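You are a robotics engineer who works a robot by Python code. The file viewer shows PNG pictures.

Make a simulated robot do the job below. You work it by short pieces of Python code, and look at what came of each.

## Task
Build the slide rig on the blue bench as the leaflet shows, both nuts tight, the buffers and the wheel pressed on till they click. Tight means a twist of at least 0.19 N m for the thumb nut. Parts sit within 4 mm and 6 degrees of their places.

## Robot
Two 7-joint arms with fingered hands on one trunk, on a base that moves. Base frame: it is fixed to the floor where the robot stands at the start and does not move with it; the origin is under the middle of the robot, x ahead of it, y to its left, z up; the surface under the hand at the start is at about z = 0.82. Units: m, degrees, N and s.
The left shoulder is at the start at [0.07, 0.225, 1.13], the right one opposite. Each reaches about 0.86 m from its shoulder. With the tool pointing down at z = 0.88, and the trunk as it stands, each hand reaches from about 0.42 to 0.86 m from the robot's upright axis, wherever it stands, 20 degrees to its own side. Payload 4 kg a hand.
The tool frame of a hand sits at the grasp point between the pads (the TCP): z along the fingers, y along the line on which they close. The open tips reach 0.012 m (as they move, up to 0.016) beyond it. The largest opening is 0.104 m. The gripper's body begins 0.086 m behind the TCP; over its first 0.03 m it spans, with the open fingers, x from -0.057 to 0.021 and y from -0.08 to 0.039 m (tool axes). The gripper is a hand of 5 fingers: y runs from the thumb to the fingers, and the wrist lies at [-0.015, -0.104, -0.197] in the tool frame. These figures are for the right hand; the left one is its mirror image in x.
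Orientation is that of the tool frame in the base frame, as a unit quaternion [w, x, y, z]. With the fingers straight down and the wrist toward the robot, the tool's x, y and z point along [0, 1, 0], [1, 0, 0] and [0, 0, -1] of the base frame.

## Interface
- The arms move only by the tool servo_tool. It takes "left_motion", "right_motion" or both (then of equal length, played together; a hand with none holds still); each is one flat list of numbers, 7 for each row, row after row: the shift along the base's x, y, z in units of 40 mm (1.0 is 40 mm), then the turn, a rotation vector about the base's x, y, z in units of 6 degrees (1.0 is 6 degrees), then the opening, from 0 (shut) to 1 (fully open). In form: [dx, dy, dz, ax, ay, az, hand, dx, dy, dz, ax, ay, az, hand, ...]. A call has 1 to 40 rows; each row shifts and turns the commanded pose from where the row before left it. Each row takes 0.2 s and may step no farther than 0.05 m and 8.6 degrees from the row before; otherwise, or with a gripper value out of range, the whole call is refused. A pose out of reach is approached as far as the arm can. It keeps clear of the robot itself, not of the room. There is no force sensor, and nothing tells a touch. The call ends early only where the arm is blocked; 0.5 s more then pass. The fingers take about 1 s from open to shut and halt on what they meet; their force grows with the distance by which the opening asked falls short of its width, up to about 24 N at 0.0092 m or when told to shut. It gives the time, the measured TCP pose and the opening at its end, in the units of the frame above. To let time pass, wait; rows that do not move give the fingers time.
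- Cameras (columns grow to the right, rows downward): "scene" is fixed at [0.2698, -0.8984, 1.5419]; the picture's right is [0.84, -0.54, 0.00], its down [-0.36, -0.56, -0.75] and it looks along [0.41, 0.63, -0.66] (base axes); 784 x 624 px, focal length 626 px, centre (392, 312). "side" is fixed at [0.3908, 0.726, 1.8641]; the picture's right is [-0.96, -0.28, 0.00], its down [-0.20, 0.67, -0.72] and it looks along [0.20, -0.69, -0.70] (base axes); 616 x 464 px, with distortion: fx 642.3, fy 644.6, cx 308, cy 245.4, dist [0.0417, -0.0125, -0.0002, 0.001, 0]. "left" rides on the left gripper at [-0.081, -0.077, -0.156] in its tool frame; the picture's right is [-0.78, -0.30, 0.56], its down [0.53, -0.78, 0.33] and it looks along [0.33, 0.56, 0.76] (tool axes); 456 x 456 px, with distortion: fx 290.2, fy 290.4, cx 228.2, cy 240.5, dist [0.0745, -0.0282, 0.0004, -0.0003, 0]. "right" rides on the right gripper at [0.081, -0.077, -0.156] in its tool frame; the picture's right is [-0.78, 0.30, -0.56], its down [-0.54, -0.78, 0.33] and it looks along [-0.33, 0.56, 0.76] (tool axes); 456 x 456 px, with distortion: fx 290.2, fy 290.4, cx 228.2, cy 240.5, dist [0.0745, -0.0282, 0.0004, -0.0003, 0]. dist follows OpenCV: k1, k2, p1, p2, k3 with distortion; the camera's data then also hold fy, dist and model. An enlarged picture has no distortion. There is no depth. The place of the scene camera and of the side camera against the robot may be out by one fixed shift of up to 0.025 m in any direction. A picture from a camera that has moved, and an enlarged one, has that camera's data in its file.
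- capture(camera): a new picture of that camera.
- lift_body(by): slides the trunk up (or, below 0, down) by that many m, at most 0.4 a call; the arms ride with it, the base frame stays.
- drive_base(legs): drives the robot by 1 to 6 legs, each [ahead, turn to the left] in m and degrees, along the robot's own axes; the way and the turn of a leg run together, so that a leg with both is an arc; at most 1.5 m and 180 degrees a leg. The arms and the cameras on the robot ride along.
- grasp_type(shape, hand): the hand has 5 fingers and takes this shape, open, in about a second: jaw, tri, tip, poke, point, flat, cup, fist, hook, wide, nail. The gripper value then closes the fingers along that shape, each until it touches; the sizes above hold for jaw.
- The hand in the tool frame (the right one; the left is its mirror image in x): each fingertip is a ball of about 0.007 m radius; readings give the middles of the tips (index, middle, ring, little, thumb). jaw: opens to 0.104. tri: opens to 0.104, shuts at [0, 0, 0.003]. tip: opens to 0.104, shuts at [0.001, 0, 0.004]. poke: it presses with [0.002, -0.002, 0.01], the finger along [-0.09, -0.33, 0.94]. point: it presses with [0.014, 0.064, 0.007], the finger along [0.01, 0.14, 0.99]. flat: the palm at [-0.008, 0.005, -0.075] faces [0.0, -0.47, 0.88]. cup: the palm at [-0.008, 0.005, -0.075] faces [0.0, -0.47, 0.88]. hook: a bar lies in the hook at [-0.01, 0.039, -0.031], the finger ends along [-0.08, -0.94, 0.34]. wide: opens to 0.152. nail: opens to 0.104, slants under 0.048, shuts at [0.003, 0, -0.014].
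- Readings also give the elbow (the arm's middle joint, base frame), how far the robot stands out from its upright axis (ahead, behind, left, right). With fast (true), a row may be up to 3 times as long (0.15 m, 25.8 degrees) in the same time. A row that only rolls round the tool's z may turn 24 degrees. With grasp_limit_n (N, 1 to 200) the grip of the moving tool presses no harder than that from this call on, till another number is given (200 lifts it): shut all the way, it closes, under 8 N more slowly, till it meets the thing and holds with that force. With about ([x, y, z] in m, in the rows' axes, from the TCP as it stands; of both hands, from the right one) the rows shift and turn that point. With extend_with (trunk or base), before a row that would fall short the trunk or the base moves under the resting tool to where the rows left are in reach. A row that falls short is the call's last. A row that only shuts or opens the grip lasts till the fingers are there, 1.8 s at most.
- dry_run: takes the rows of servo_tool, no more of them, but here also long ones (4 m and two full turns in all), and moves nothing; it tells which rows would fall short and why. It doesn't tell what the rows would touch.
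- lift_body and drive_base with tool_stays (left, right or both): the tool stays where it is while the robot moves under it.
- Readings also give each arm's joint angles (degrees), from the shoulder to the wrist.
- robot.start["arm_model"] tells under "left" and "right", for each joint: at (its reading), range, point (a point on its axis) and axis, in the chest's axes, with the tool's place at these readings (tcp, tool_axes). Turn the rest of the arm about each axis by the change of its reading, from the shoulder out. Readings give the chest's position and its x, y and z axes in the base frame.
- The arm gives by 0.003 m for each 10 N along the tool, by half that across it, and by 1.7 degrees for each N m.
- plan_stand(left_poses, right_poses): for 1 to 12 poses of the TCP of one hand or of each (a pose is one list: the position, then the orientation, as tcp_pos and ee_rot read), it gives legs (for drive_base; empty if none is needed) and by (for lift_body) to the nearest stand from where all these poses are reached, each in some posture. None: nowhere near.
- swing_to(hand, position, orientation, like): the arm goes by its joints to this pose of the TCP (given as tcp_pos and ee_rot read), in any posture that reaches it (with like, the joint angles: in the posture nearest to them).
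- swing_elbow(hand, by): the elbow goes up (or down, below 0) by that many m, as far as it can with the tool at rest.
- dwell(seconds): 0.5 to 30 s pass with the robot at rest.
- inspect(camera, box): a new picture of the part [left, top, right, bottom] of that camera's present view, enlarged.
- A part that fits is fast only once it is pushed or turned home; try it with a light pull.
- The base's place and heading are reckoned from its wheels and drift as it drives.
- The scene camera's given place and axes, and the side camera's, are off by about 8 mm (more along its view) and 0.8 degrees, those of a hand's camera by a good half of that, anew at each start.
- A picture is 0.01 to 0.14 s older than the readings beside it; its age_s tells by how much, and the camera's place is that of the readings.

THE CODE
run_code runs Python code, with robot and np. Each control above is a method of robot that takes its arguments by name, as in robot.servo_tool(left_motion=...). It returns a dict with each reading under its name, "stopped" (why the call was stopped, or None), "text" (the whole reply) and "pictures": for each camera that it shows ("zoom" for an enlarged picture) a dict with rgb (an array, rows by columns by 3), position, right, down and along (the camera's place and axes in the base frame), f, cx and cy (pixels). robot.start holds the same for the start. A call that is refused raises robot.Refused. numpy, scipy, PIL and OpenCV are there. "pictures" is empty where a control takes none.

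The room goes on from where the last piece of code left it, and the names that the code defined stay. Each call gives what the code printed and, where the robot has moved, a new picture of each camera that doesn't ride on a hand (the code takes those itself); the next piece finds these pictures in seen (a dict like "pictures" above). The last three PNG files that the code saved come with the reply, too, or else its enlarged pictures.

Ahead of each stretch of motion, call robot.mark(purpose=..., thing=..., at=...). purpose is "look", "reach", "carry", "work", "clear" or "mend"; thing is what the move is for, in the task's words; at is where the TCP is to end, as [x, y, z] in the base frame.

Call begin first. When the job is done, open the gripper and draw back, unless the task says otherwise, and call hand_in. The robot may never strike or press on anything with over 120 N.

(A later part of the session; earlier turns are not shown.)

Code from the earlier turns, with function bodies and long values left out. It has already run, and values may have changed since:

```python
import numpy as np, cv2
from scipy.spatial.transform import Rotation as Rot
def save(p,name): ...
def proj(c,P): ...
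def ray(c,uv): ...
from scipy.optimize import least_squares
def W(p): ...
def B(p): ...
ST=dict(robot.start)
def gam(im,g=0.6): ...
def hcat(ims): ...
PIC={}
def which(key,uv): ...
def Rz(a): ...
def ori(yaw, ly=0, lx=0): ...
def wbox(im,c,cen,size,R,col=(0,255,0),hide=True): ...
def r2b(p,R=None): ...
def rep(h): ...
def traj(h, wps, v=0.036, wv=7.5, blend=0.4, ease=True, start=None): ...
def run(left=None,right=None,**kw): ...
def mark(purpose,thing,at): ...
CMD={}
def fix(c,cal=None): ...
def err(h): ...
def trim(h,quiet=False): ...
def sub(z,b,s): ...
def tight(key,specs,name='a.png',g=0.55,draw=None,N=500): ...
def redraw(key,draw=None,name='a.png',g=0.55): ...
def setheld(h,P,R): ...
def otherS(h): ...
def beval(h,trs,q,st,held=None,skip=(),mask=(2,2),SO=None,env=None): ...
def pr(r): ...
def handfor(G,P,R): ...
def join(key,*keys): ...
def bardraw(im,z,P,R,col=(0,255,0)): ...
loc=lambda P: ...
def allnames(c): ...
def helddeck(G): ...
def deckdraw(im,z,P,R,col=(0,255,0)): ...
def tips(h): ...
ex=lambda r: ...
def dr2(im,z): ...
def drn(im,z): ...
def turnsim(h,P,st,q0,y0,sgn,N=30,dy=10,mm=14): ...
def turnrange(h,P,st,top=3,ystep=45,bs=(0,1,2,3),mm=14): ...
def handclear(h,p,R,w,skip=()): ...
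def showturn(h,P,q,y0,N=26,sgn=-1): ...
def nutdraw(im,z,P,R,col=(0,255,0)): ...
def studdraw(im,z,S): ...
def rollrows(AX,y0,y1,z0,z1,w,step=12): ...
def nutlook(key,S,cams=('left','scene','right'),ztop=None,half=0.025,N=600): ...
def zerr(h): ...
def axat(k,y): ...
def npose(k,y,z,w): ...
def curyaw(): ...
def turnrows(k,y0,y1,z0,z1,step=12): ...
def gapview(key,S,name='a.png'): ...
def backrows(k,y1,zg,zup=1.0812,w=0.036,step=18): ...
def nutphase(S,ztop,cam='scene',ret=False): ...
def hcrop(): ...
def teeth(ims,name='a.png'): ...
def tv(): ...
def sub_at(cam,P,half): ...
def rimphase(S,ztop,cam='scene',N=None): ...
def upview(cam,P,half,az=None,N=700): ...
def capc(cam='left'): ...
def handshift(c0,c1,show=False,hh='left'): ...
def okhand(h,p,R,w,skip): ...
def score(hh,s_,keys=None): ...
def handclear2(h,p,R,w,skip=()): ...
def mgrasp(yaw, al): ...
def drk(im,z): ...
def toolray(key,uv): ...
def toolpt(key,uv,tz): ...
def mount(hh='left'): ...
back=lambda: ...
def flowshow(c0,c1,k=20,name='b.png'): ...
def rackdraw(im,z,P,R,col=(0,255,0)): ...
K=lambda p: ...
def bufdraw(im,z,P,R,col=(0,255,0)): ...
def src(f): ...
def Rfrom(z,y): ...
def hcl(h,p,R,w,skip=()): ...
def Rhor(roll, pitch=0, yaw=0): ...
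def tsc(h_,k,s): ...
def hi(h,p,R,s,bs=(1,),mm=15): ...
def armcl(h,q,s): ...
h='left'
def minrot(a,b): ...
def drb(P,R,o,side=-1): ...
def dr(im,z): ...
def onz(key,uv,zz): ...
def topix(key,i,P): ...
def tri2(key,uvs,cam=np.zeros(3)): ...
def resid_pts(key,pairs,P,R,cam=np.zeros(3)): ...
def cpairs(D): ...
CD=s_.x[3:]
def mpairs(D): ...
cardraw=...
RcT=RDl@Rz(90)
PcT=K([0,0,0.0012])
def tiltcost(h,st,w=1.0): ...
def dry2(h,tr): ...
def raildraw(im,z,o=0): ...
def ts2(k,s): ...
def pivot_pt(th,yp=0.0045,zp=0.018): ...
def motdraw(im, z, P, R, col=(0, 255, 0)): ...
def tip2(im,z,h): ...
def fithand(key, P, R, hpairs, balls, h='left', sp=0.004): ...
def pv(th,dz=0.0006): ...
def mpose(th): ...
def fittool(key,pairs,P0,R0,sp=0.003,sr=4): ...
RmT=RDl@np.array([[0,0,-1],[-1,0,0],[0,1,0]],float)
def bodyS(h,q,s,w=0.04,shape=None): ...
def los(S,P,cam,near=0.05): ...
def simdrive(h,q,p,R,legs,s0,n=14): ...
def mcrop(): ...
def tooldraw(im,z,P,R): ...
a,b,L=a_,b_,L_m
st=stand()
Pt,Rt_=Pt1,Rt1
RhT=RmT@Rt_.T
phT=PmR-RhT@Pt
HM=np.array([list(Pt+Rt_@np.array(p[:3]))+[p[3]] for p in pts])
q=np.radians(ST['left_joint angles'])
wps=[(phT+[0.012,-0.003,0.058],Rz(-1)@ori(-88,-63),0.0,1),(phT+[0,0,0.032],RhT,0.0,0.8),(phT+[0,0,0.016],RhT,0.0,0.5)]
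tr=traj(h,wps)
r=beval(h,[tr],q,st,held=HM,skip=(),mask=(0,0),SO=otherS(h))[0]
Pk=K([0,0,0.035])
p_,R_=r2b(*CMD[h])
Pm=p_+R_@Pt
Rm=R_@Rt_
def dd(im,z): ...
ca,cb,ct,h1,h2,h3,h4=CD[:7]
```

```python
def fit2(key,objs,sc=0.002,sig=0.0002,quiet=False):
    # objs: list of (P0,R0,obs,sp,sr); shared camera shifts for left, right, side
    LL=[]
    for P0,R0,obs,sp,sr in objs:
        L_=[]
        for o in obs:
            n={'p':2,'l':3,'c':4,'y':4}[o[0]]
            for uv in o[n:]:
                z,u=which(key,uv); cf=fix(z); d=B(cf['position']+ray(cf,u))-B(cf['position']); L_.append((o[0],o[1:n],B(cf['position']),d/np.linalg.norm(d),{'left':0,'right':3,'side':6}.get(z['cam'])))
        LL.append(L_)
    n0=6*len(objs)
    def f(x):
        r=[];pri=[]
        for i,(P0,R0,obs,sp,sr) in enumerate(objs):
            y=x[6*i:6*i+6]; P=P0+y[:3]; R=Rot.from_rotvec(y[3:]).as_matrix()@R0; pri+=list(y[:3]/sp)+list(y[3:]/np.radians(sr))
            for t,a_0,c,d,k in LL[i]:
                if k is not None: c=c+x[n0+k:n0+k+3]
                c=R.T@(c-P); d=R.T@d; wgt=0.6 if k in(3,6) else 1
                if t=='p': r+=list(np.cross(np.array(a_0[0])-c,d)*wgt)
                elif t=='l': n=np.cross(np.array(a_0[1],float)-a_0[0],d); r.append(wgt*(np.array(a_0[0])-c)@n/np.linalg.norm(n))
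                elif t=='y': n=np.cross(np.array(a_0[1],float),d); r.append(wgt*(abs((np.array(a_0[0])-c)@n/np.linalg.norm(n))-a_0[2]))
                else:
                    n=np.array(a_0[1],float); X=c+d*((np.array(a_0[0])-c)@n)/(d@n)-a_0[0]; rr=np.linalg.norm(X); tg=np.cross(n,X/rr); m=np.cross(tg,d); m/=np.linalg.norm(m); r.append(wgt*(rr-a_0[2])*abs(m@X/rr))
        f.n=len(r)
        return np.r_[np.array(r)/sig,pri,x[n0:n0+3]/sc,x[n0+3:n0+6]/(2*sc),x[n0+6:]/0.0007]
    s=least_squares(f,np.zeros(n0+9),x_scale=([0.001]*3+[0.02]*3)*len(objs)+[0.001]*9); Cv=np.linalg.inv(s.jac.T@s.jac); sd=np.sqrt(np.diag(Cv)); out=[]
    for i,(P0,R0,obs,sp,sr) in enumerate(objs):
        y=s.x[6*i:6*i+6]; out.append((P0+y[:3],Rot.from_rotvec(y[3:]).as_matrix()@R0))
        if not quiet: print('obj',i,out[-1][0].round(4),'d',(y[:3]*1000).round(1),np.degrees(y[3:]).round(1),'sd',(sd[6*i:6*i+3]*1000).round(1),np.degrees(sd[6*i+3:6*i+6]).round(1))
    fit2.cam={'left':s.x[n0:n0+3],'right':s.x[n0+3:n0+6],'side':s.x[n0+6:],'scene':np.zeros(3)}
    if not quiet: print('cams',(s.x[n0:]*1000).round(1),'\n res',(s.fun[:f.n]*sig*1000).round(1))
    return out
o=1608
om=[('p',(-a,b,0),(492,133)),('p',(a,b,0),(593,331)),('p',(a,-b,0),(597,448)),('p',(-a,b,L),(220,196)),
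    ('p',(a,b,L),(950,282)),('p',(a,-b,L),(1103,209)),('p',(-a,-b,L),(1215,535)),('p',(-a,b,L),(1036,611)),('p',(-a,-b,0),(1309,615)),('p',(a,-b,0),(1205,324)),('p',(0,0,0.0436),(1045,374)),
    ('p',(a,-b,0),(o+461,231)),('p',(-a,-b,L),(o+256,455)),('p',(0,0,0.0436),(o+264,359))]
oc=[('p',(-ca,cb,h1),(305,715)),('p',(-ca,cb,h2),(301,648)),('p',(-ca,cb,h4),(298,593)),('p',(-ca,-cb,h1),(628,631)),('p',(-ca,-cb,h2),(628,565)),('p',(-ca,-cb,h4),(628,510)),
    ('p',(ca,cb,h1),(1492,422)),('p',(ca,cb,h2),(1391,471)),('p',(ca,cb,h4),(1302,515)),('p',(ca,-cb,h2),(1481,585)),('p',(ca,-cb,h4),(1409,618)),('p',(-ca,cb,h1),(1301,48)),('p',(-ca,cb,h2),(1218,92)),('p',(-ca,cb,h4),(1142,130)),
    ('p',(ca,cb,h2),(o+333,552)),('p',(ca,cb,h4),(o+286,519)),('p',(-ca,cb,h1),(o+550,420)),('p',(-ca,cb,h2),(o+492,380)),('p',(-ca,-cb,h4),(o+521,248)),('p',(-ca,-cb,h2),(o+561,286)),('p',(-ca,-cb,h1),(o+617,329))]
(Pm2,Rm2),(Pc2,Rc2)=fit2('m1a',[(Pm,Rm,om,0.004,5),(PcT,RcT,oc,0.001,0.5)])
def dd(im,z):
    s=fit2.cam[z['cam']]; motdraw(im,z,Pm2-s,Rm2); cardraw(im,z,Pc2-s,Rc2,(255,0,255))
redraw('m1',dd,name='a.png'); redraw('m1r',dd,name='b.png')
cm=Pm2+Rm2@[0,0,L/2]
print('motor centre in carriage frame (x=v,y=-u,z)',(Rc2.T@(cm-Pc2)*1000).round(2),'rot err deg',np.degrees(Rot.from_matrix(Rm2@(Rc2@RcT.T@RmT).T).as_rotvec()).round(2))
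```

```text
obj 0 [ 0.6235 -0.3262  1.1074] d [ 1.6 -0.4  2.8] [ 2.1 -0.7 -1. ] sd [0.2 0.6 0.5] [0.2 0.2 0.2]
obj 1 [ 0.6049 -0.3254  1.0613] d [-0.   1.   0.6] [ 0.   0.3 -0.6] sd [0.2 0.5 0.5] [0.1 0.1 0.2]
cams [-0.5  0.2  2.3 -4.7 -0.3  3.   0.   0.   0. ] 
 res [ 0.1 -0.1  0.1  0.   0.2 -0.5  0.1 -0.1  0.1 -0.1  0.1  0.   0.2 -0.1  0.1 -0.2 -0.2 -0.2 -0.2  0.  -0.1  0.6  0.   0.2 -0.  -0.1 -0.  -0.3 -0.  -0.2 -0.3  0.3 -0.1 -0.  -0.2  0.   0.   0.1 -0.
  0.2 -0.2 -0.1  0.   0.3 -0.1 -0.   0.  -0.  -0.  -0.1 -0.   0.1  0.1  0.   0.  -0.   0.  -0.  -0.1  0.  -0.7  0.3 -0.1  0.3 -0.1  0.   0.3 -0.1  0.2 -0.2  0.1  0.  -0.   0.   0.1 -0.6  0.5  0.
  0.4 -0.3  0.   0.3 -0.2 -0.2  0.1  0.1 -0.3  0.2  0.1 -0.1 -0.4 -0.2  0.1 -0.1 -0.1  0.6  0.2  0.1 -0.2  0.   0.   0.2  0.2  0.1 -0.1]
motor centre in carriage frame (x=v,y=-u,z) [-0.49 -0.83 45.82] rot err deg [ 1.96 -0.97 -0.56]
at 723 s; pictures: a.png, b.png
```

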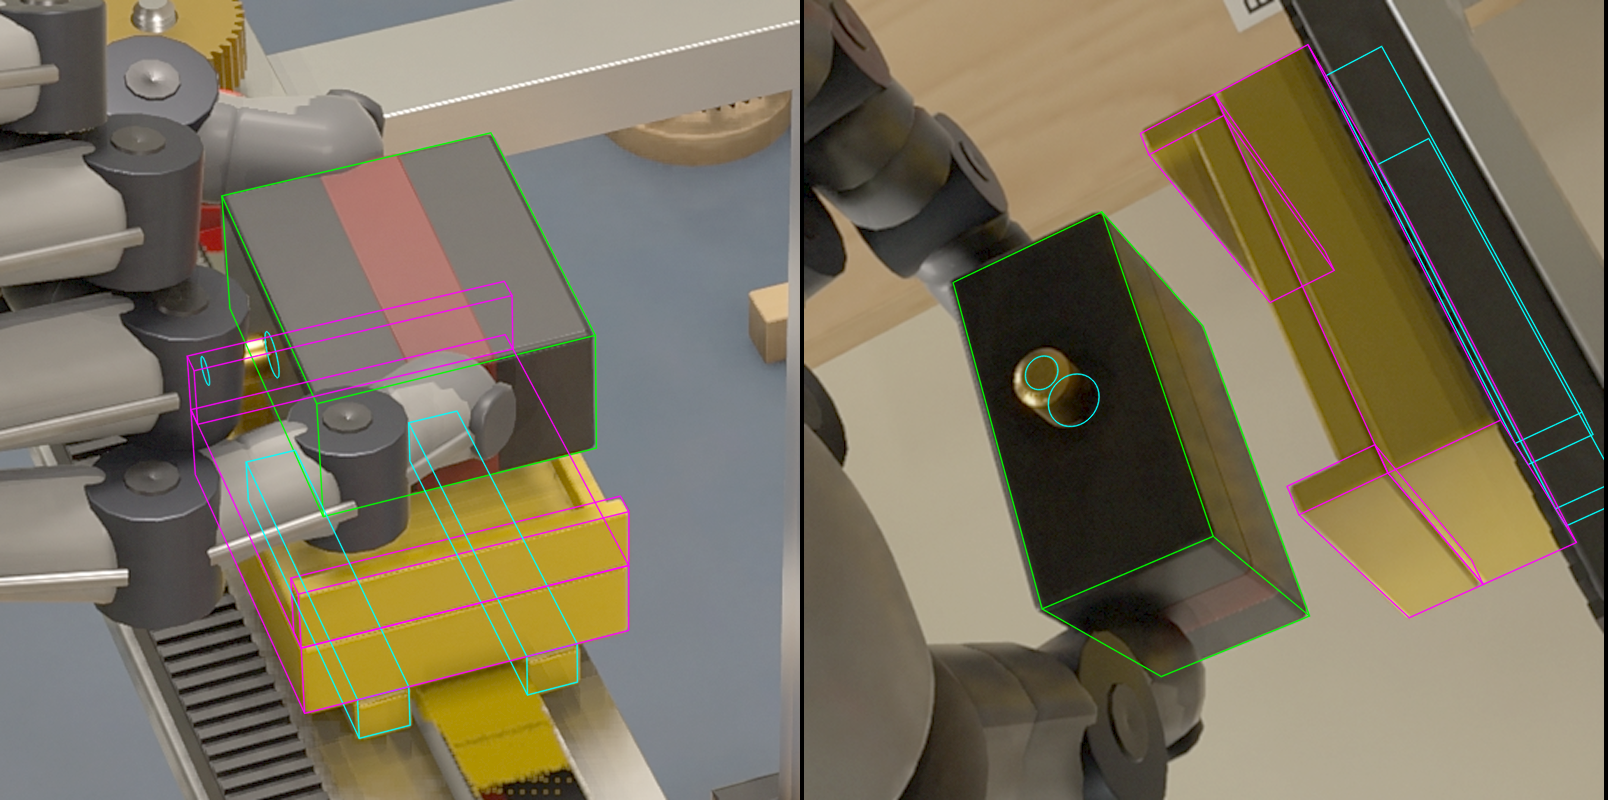

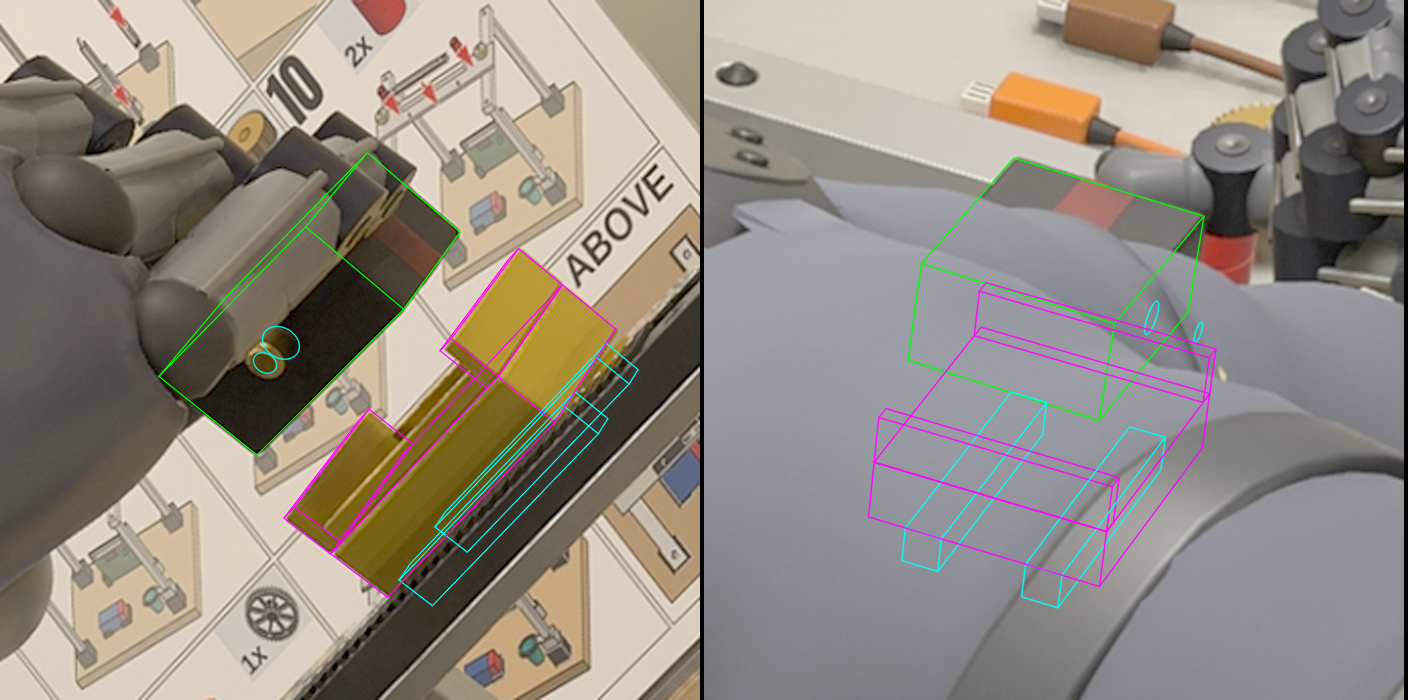

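```python
Gm=setheld(h,cm,Rm2)
Rgoal=Rc2@RcT.T@RmT
def hp_(dz): return handfor(Gm,Pc2+Rc2@[0,0,h2+0.0095+dz],Rgoal)
tr=[(*hp_(dz),0.0) for dz in (0.015,0.012,0.0095,0.006,0.0025,0.0002)]
print(dry2(h,tr),tr[-1][0])
mark('carry','motor',tr[-1][0])
run(left=tr); err(h)
Pk=K([0,0,0.028])
tight('m2',[('scene',Pk,0.045),('left',Pk,0.045)],name='a.png',N=800)
tight('m2r',[('right',Pk,0.05)],name='b.png',N=700)
Pm3=Pc2+Rc2@[0,0,h2+0.0095]-Rgoal@[0,0,L/2]
def dd(im,z):
    s=fit2.cam[z['cam']]; motdraw(im,z,Pm3-s,Rgoal); cardraw(im,z,Pc2-s,Rc2,(255,0,255))
redraw('m2',dd,name='c.png')
```

```text
every row is in reach [ 0.5993 -0.3255  1.0947]
left t=724.0 tcp [ 0.6009 -0.3264  1.0968] err mm [ 1.5 -0.9  2.1] deg [ 0.01 -0.15 -0.19] w 0.0340 q [81.8, 9.0, -114.4, 103.5, -9.6, -82.4, 30.7] el [0.552 0.032 1.27 ]
left reading-cmd (bench axes) [[1.5, -0.9, 2.1], [-0.6, -1.4, 2.2], [-0.0, -1.3, 2.6]] mean [ 0.3 -1.2  2.3]
at 724 s; pictures: scene, side, a.png, b.png, c.png
```

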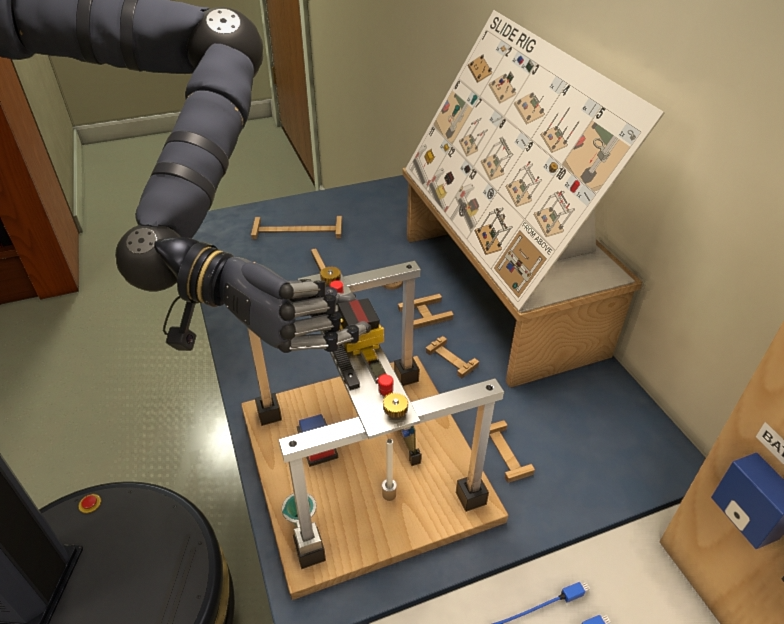

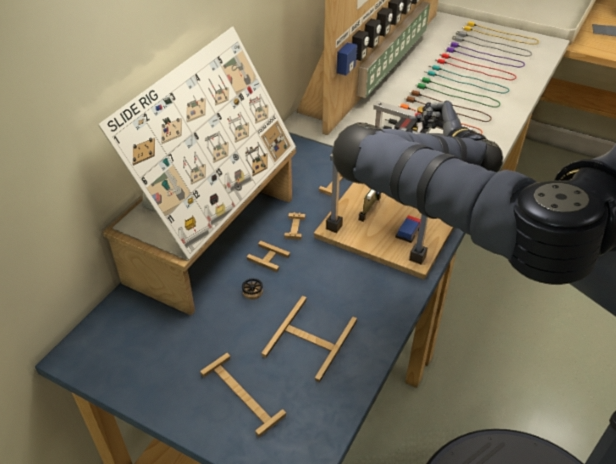

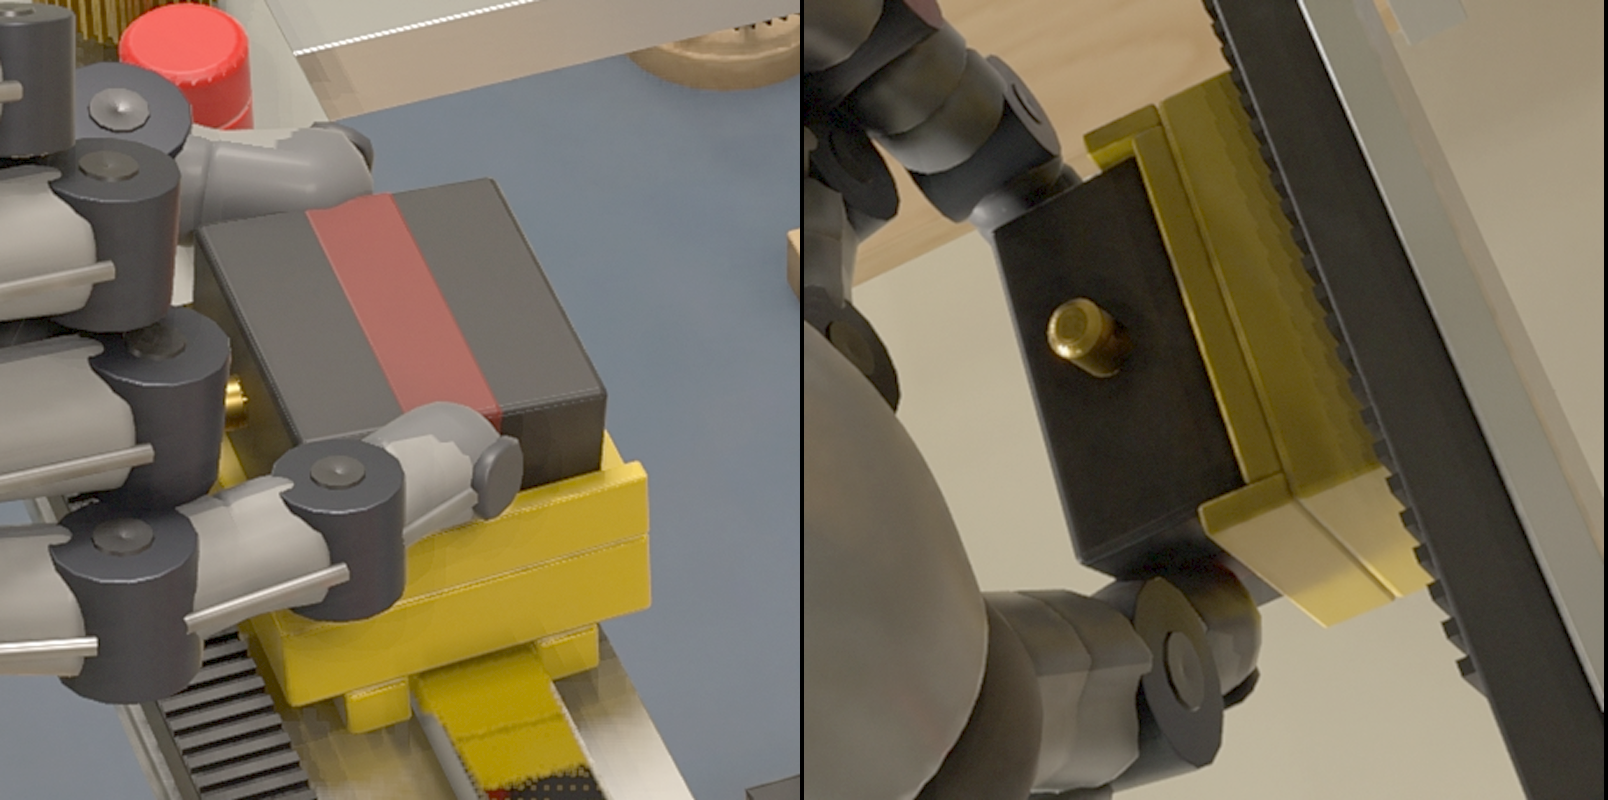

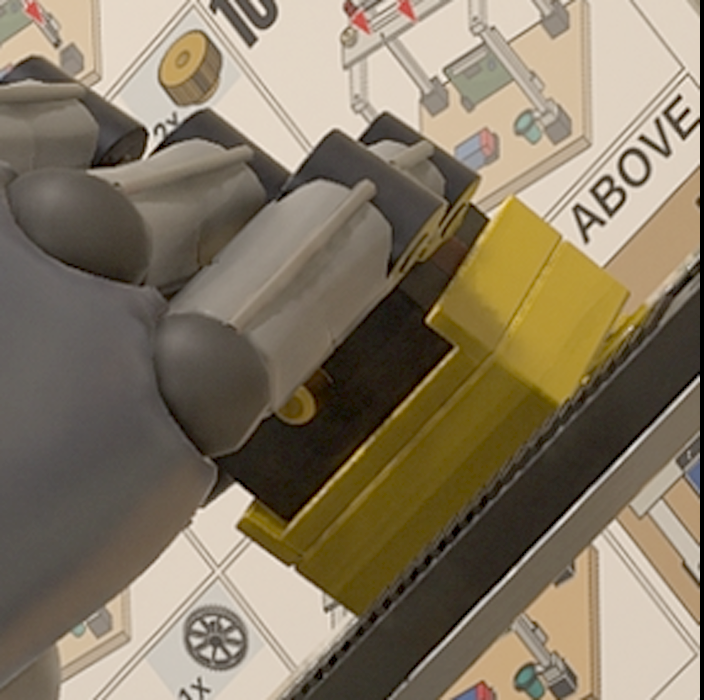

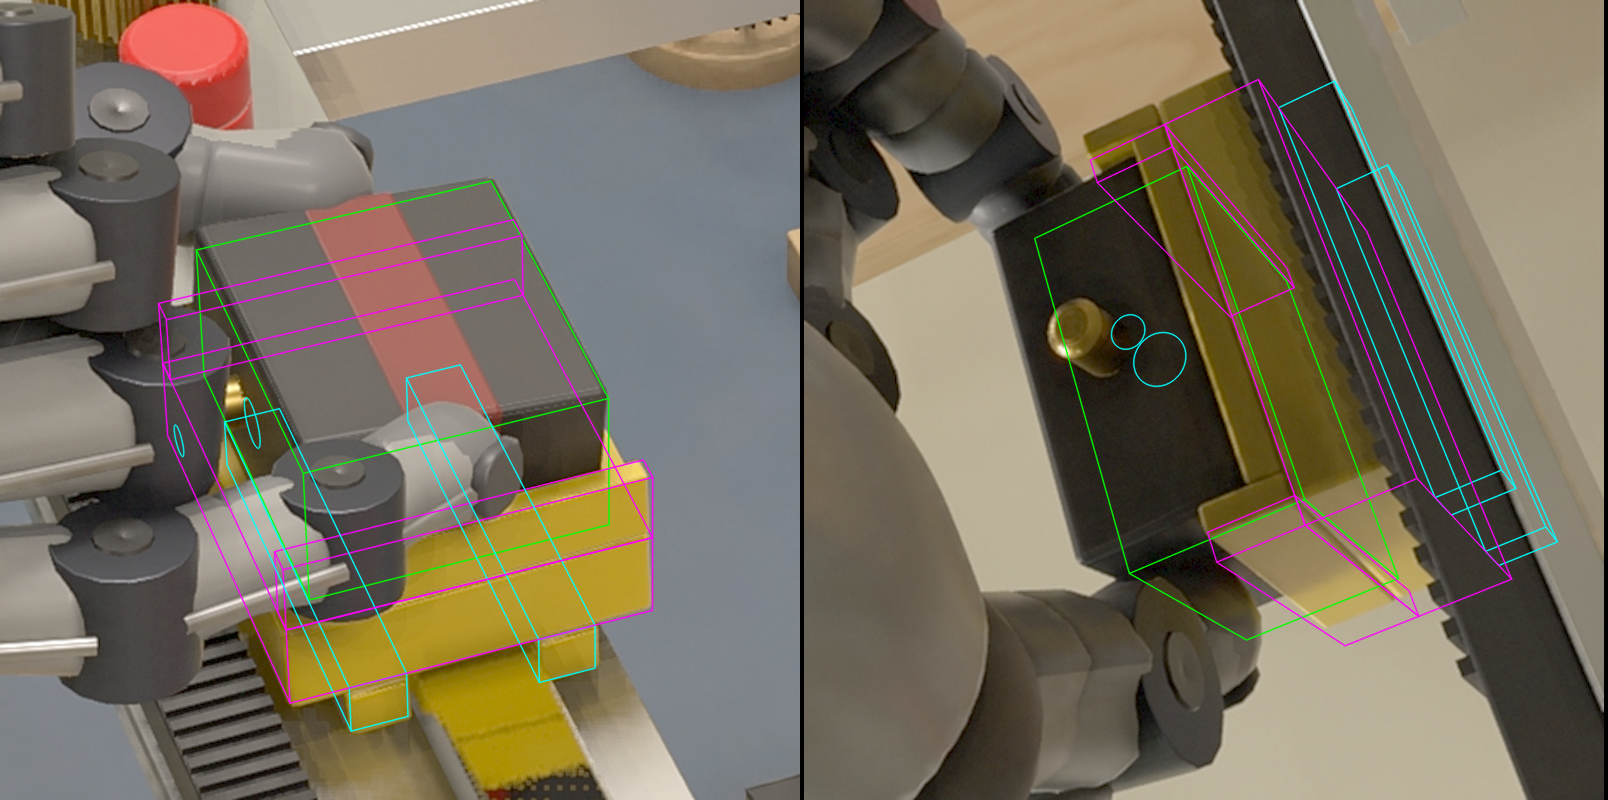

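```python
join('m2a','m2','m2r')
om=[('p',(-a,b,0),(493,176)),('p',(a,b,0),(606,393)),('p',(-a,b,L),(193,231)),('p',(a,b,L),(298,443)),
    ('p',(a,b,L),(992,234)),('p',(-a,b,L),(1079,563)),('p',(0,0,0.0436),(1073,326)),('p',(0,0,0.0436),(o+295,406))]
oc=[('p',(-ca,cb,h1),(288,706)),('p',(-ca,-cb,h1),(651,605)),('p',(-ca,-cb,h2),(649,534)),('p',(-ca,-cb,h4),(648,475)),
    ('p',(-ca,cb,h4),(1083,135)),('p',(-ca,cb,h2),(1158,103)),('p',(ca,cb,h4),(1209,536)),('p',(ca,cb,h2),(1293,499)),('p',(ca,-cb,h4),(1326,628)),('p',(ca,-cb,h2),(1396,599)),
    ('p',(ca,cb,h4),(o+237,524)),('p',(ca,cb,h2),(o+296,566)),('p',(-ca,-cb,h4),(o+513,194)),('p',(-ca,-cb,h2),(o+561,238)),('p',(-ca,-cb,h1),(o+630,294)),('p',(-ca,cb,h1),(o+556,406)),('p',(-ca,cb,h2),(o+492,354))]
(Pm4,Rm4),(Pc4,Rc4)=fit2('m2a',[(Pm3,Rgoal,om,0.004,6),(Pc2,Rc2,oc,0.001,0.7)])
def lowwall(im,z,P,R,t=0.0025,yo=None):
    for s in (-1,1): wbox(im,z,P+R@[0,s*((cb if yo is None else yo)-t/2),(h2+h3)/2],[2*ca-0.005,t,h3-h2],R,(255,255,255))
def dd(im,z):
    s=fit2.cam[z['cam']]; motdraw(im,z,Pm4-s,Rm4); cardraw(im,z,Pc4-s,Rc4,(255,0,255)); lowwall(im,z,Pc4-s,Rc4)
redraw('m2',dd,name='a.png'); redraw('m2r',dd,name='b.png')
for X in [(a,-b,L),(-a,-b,L),(a,-b,0),(-a,-b,0)]: print((Rc4.T@(Pm4+Rm4@np.array(X)-Pc4)*1000).round(2))
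print('rot err deg',np.degrees(Rot.from_matrix(Rm4@(Rc4@RcT.T@RmT).T).as_rotvec()).round(2))
```

```text
obj 0 [ 0.6217 -0.3259  1.09  ] d [-0.9 -0.4  1.1] [-0.6  4.1 -0.5] sd [0.2 0.6 0.6] [0.3 0.4 0.3]
obj 1 [ 0.6051 -0.3251  1.0612] d [ 0.2  0.3 -0.1] [ 0.2 -1.6 -0. ] sd [0.2 0.6 0.6] [0.2 0.2 0.2]
cams [ 0.1  2.7  1.7 -8.8 -1.9  3.8  0.   0.   0. ] 
 res [ 0.2 -0.2 -0.  -0.  -0.   0.2 -0.2  0.1  0.4  0.1  0.1 -0.5 -0.1  0.2 -0.   0.4 -0.2  0.1 -0.   0.1  0.  -0.2 -0.1  0.1  0.1 -0.1  0.1 -0.  -0.1  0.  -0.  -0.  -0.  -0.1  0.1 -0.1  0.2 -0.2 -0.2
  0.1 -0.1  0.   0.3 -0.1  0.1 -0.1  0.  -0.1  0.1 -0.   0.1 -0.3  0.1 -0.1  0.1  0.  -0.1  0.2  0.1 -0.2  0.1  0.  -0.2 -0.2 -0.1  0.2  0.3  0.1  0.2 -0.5 -0.3  0.2 -0.1 -0.1  0.1]
[-20.13  18.76  22.76]
[19.27 18.5  22.13]
[-20.42 -16.16  19.24]
[ 18.97 -16.43  18.61]
rot err deg [-0.85  5.77 -0.43]
at 724 s; pictures: a.png, b.png
```

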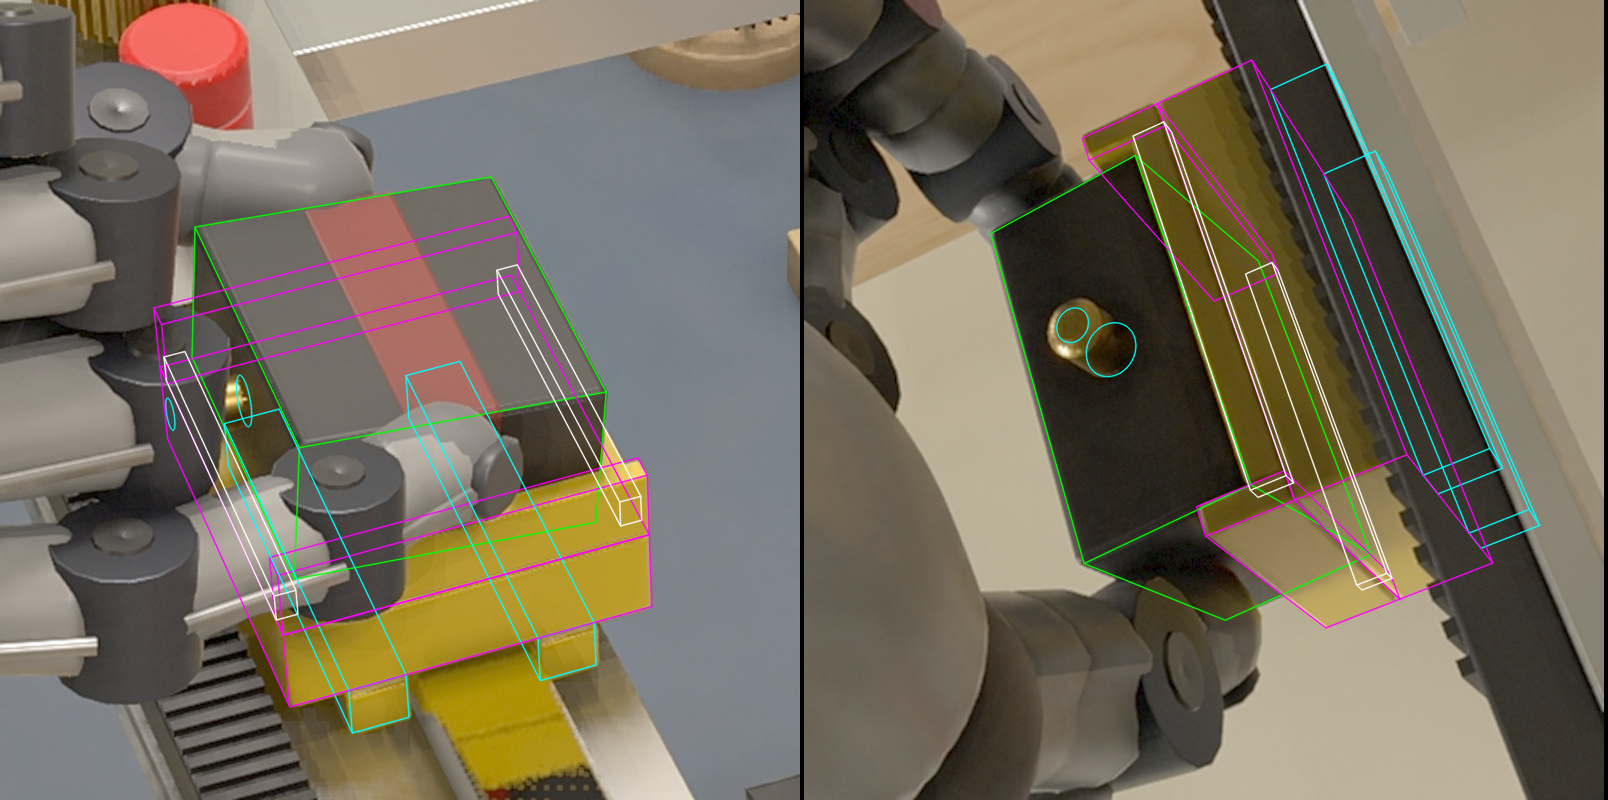

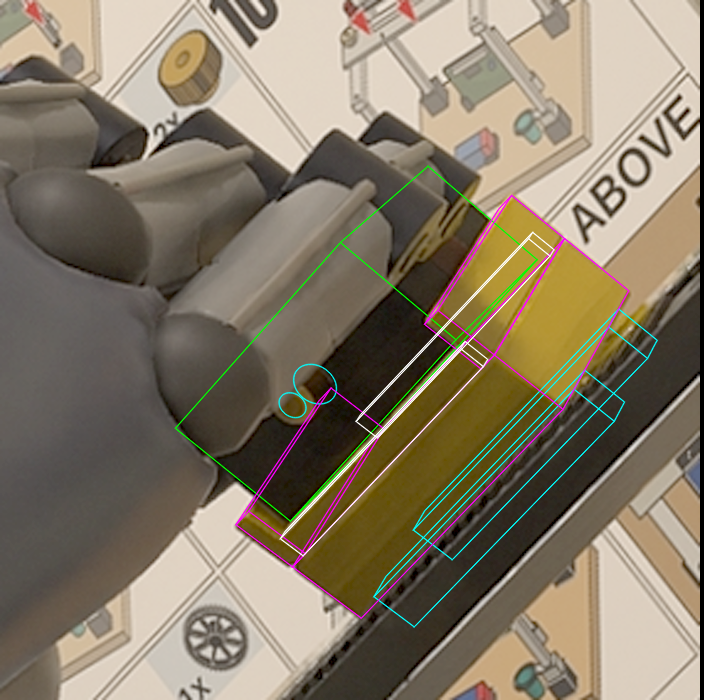

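```python
p0_,R0_=r2b(*CMD[h])
tr=[(p0_+np.array([du,0.2,dz])/1000,R0_,0.0) for du,dz in [(0.5,2.1),(1.5,2.2),(1.3,1.1),(0.5,0.3),(-0.2,-0.2)]]
mark('carry','motor',tr[-1][0])
run(left=tr); err(h)
tight('m2',[('scene',Pk,0.045),('left',Pk,0.045)],name='a.png',N=800)
tight('m2r',[('right',Pk,0.05)],name='b.png',N=700)
redraw('m2',lambda im,z:(motdraw(im,z,Pm3-fit2.cam[z['cam']],Rgoal),cardraw(im,z,Pc2-fit2.cam[z['cam']],Rc2,(255,0,255))),name='c.png')
```

```text
left t=725.1 tcp [ 0.601  -0.3261  1.0968] err mm [ 1.9 -0.8  2.3] deg [-0.01  0.01 -0.19] w 0.0340 q [81.8, 9.1, -114.4, 103.5, -9.7, -82.3, 30.7] el [0.551 0.032 1.27 ]
left reading-cmd (bench axes) [[1.9, -0.9, 2.3], [-0.1, -1.4, 2.0], [0.9, -1.3, 3.0]] mean [ 0.9 -1.2  2.4]
at 725 s; pictures: scene, side, a.png, b.png, c.png
```

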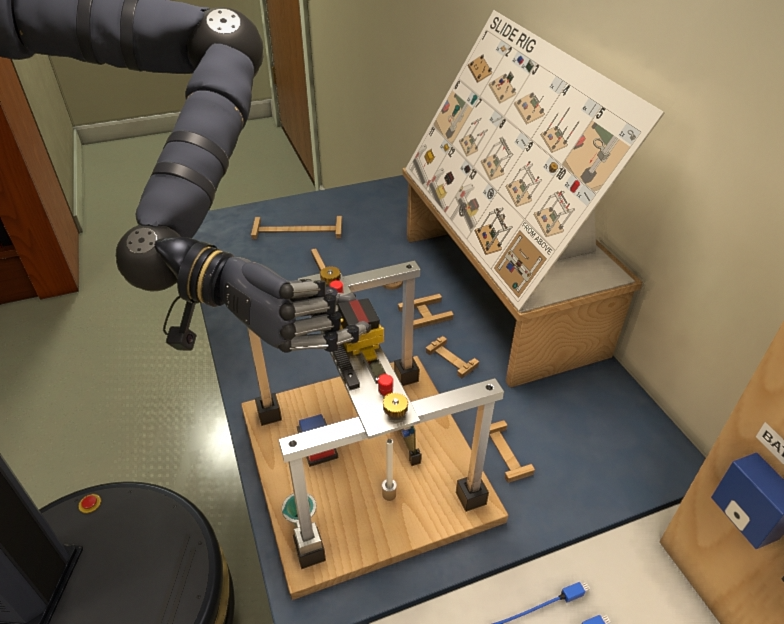

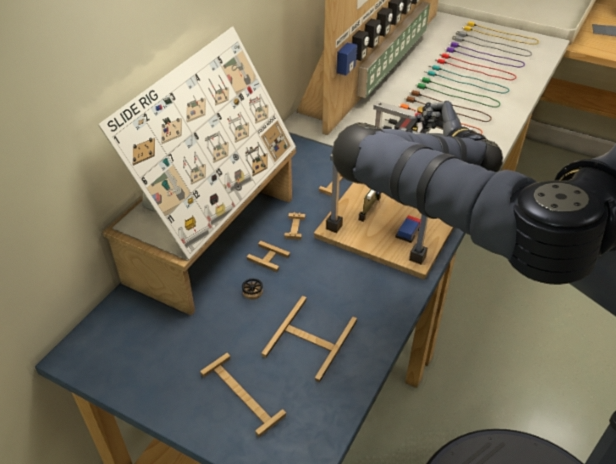

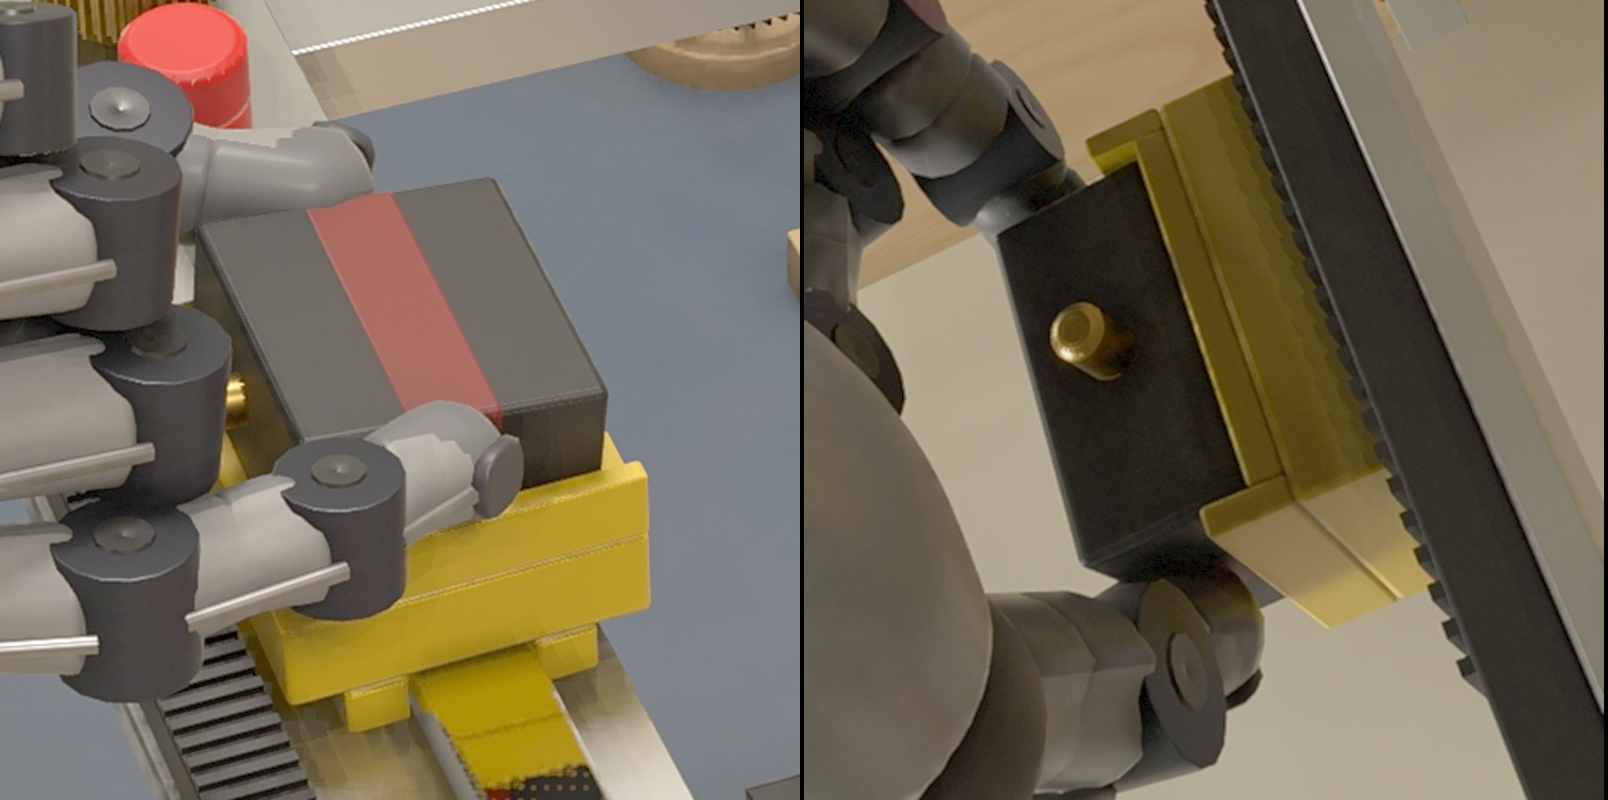

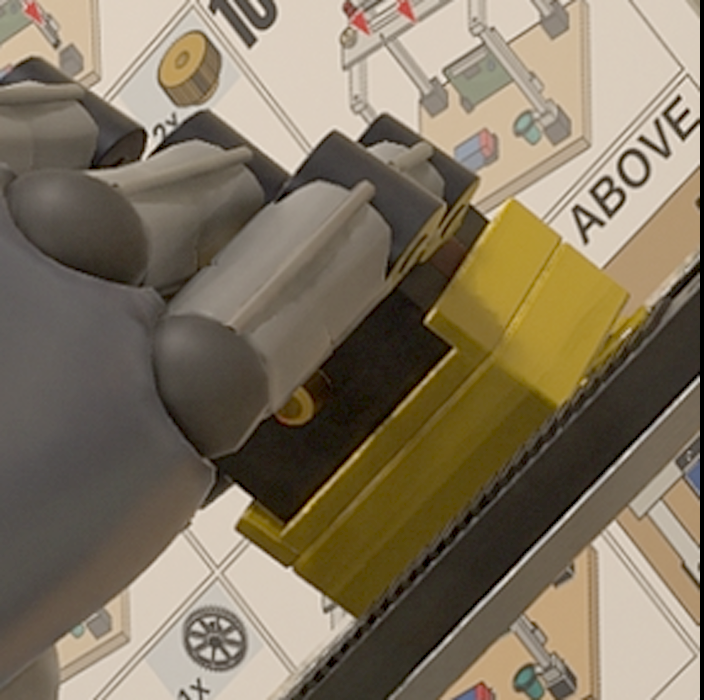

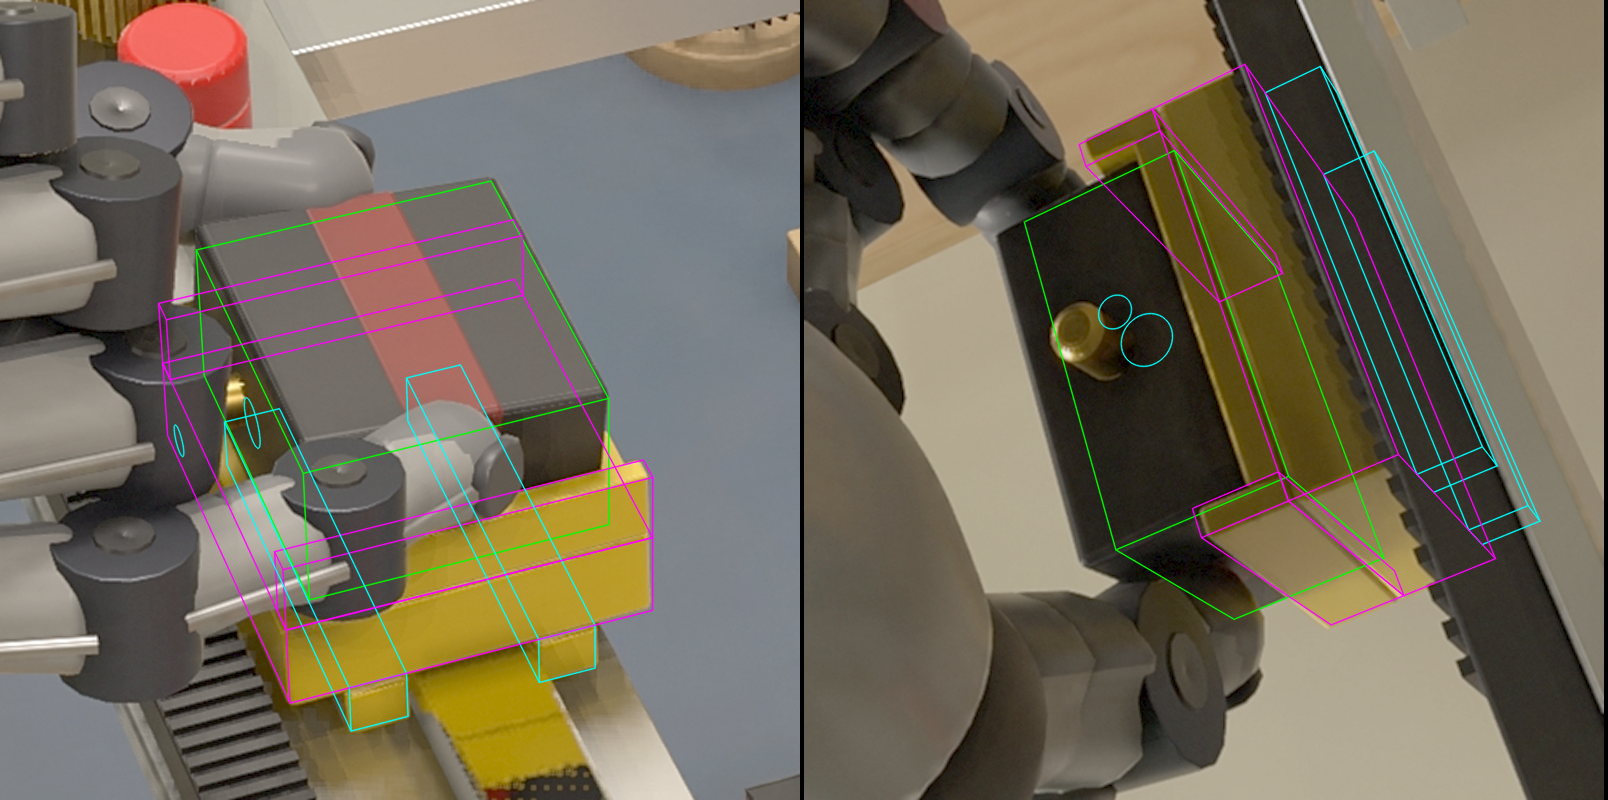

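```python
z=PIC['m1'][0][0]
def crop(z,box,s,draw=None,g=0.55):
    z2=sub(z,box,s); im=gam(z2['rgb'],g)
    if draw: draw(im,z2)
    return im,z2
i1,z1=crop(z,[480,400,680,600],4)
i2,z2=crop(z,[480,400,680,600],4,lambda im,zz:(lowwall(im,zz,Pc2,Rc2)))
save(hcat([i1,i2]),'a.png')
i1,z1=crop(z,[180,480,380,680],4)
i2,z2=crop(z,[180,480,380,680],4,lambda im,zz:(lowwall(im,zz,Pc2,Rc2)))
save(hcat([i1,i2]),'b.png')
print(list(PIC.keys()))
```

```text
['bat', 'ring', 'pcb', 'slots', 'rod', 'posts', 'motor', 'carr', 'rack', 'base', 'stand', 'c1', 'c2', 'b1', 'b2', 'b3', 'b4', 'b5', 'c3', 'c4', 'c5', 'h1', 'p1', 'p2', 'p3', 'p4', 'p5', 'p6', 'p7', 'p8', 'p9', 'q1', 'q2', 'q3', 'q', 'rod2', 't1', 't2', 't3', 'o1', 'o2', 'o3', 'o4', 'c6', 'o5', 'rh', 'pt', 'pt2', 'f1', 'f2', 'nrtip', 'm', 'b1s', 'b1d', 'b2s', 'b2d', 'dk', 'dk2', 'sd', 'm2', 'g1', 'g2', 'g3', 'g4', 'g5', 'g6', 'g7', 'n0', 'n1', 'n2', 'n3', 'n4', 'n5', 'n6', 'n7', 'n8', 'n9', 'n10', 'n11_0', 'n11_1', 'n12_0', 'n12_1', 'n13', 'n14', 'n15', 'tmp', 'g8', 'p0', 'n8b', 'g9', 'r0', 'r1', 'r2', 'r3', 'r4', 'r5', 'r45', 'r6', 'r7', 'r8', 'r9', 'b0', 'k', 'mo', 'ca', 'bp', 'k2', 'k3', 'kl', 'kk', 'ca2', 'ks', 'cr', 'mo2', 'mo3', 'kf', 'm1', 'm1r', 'm1a', 'm2r', 'm2a']
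at 725 s; pictures: a.png, b.png
```

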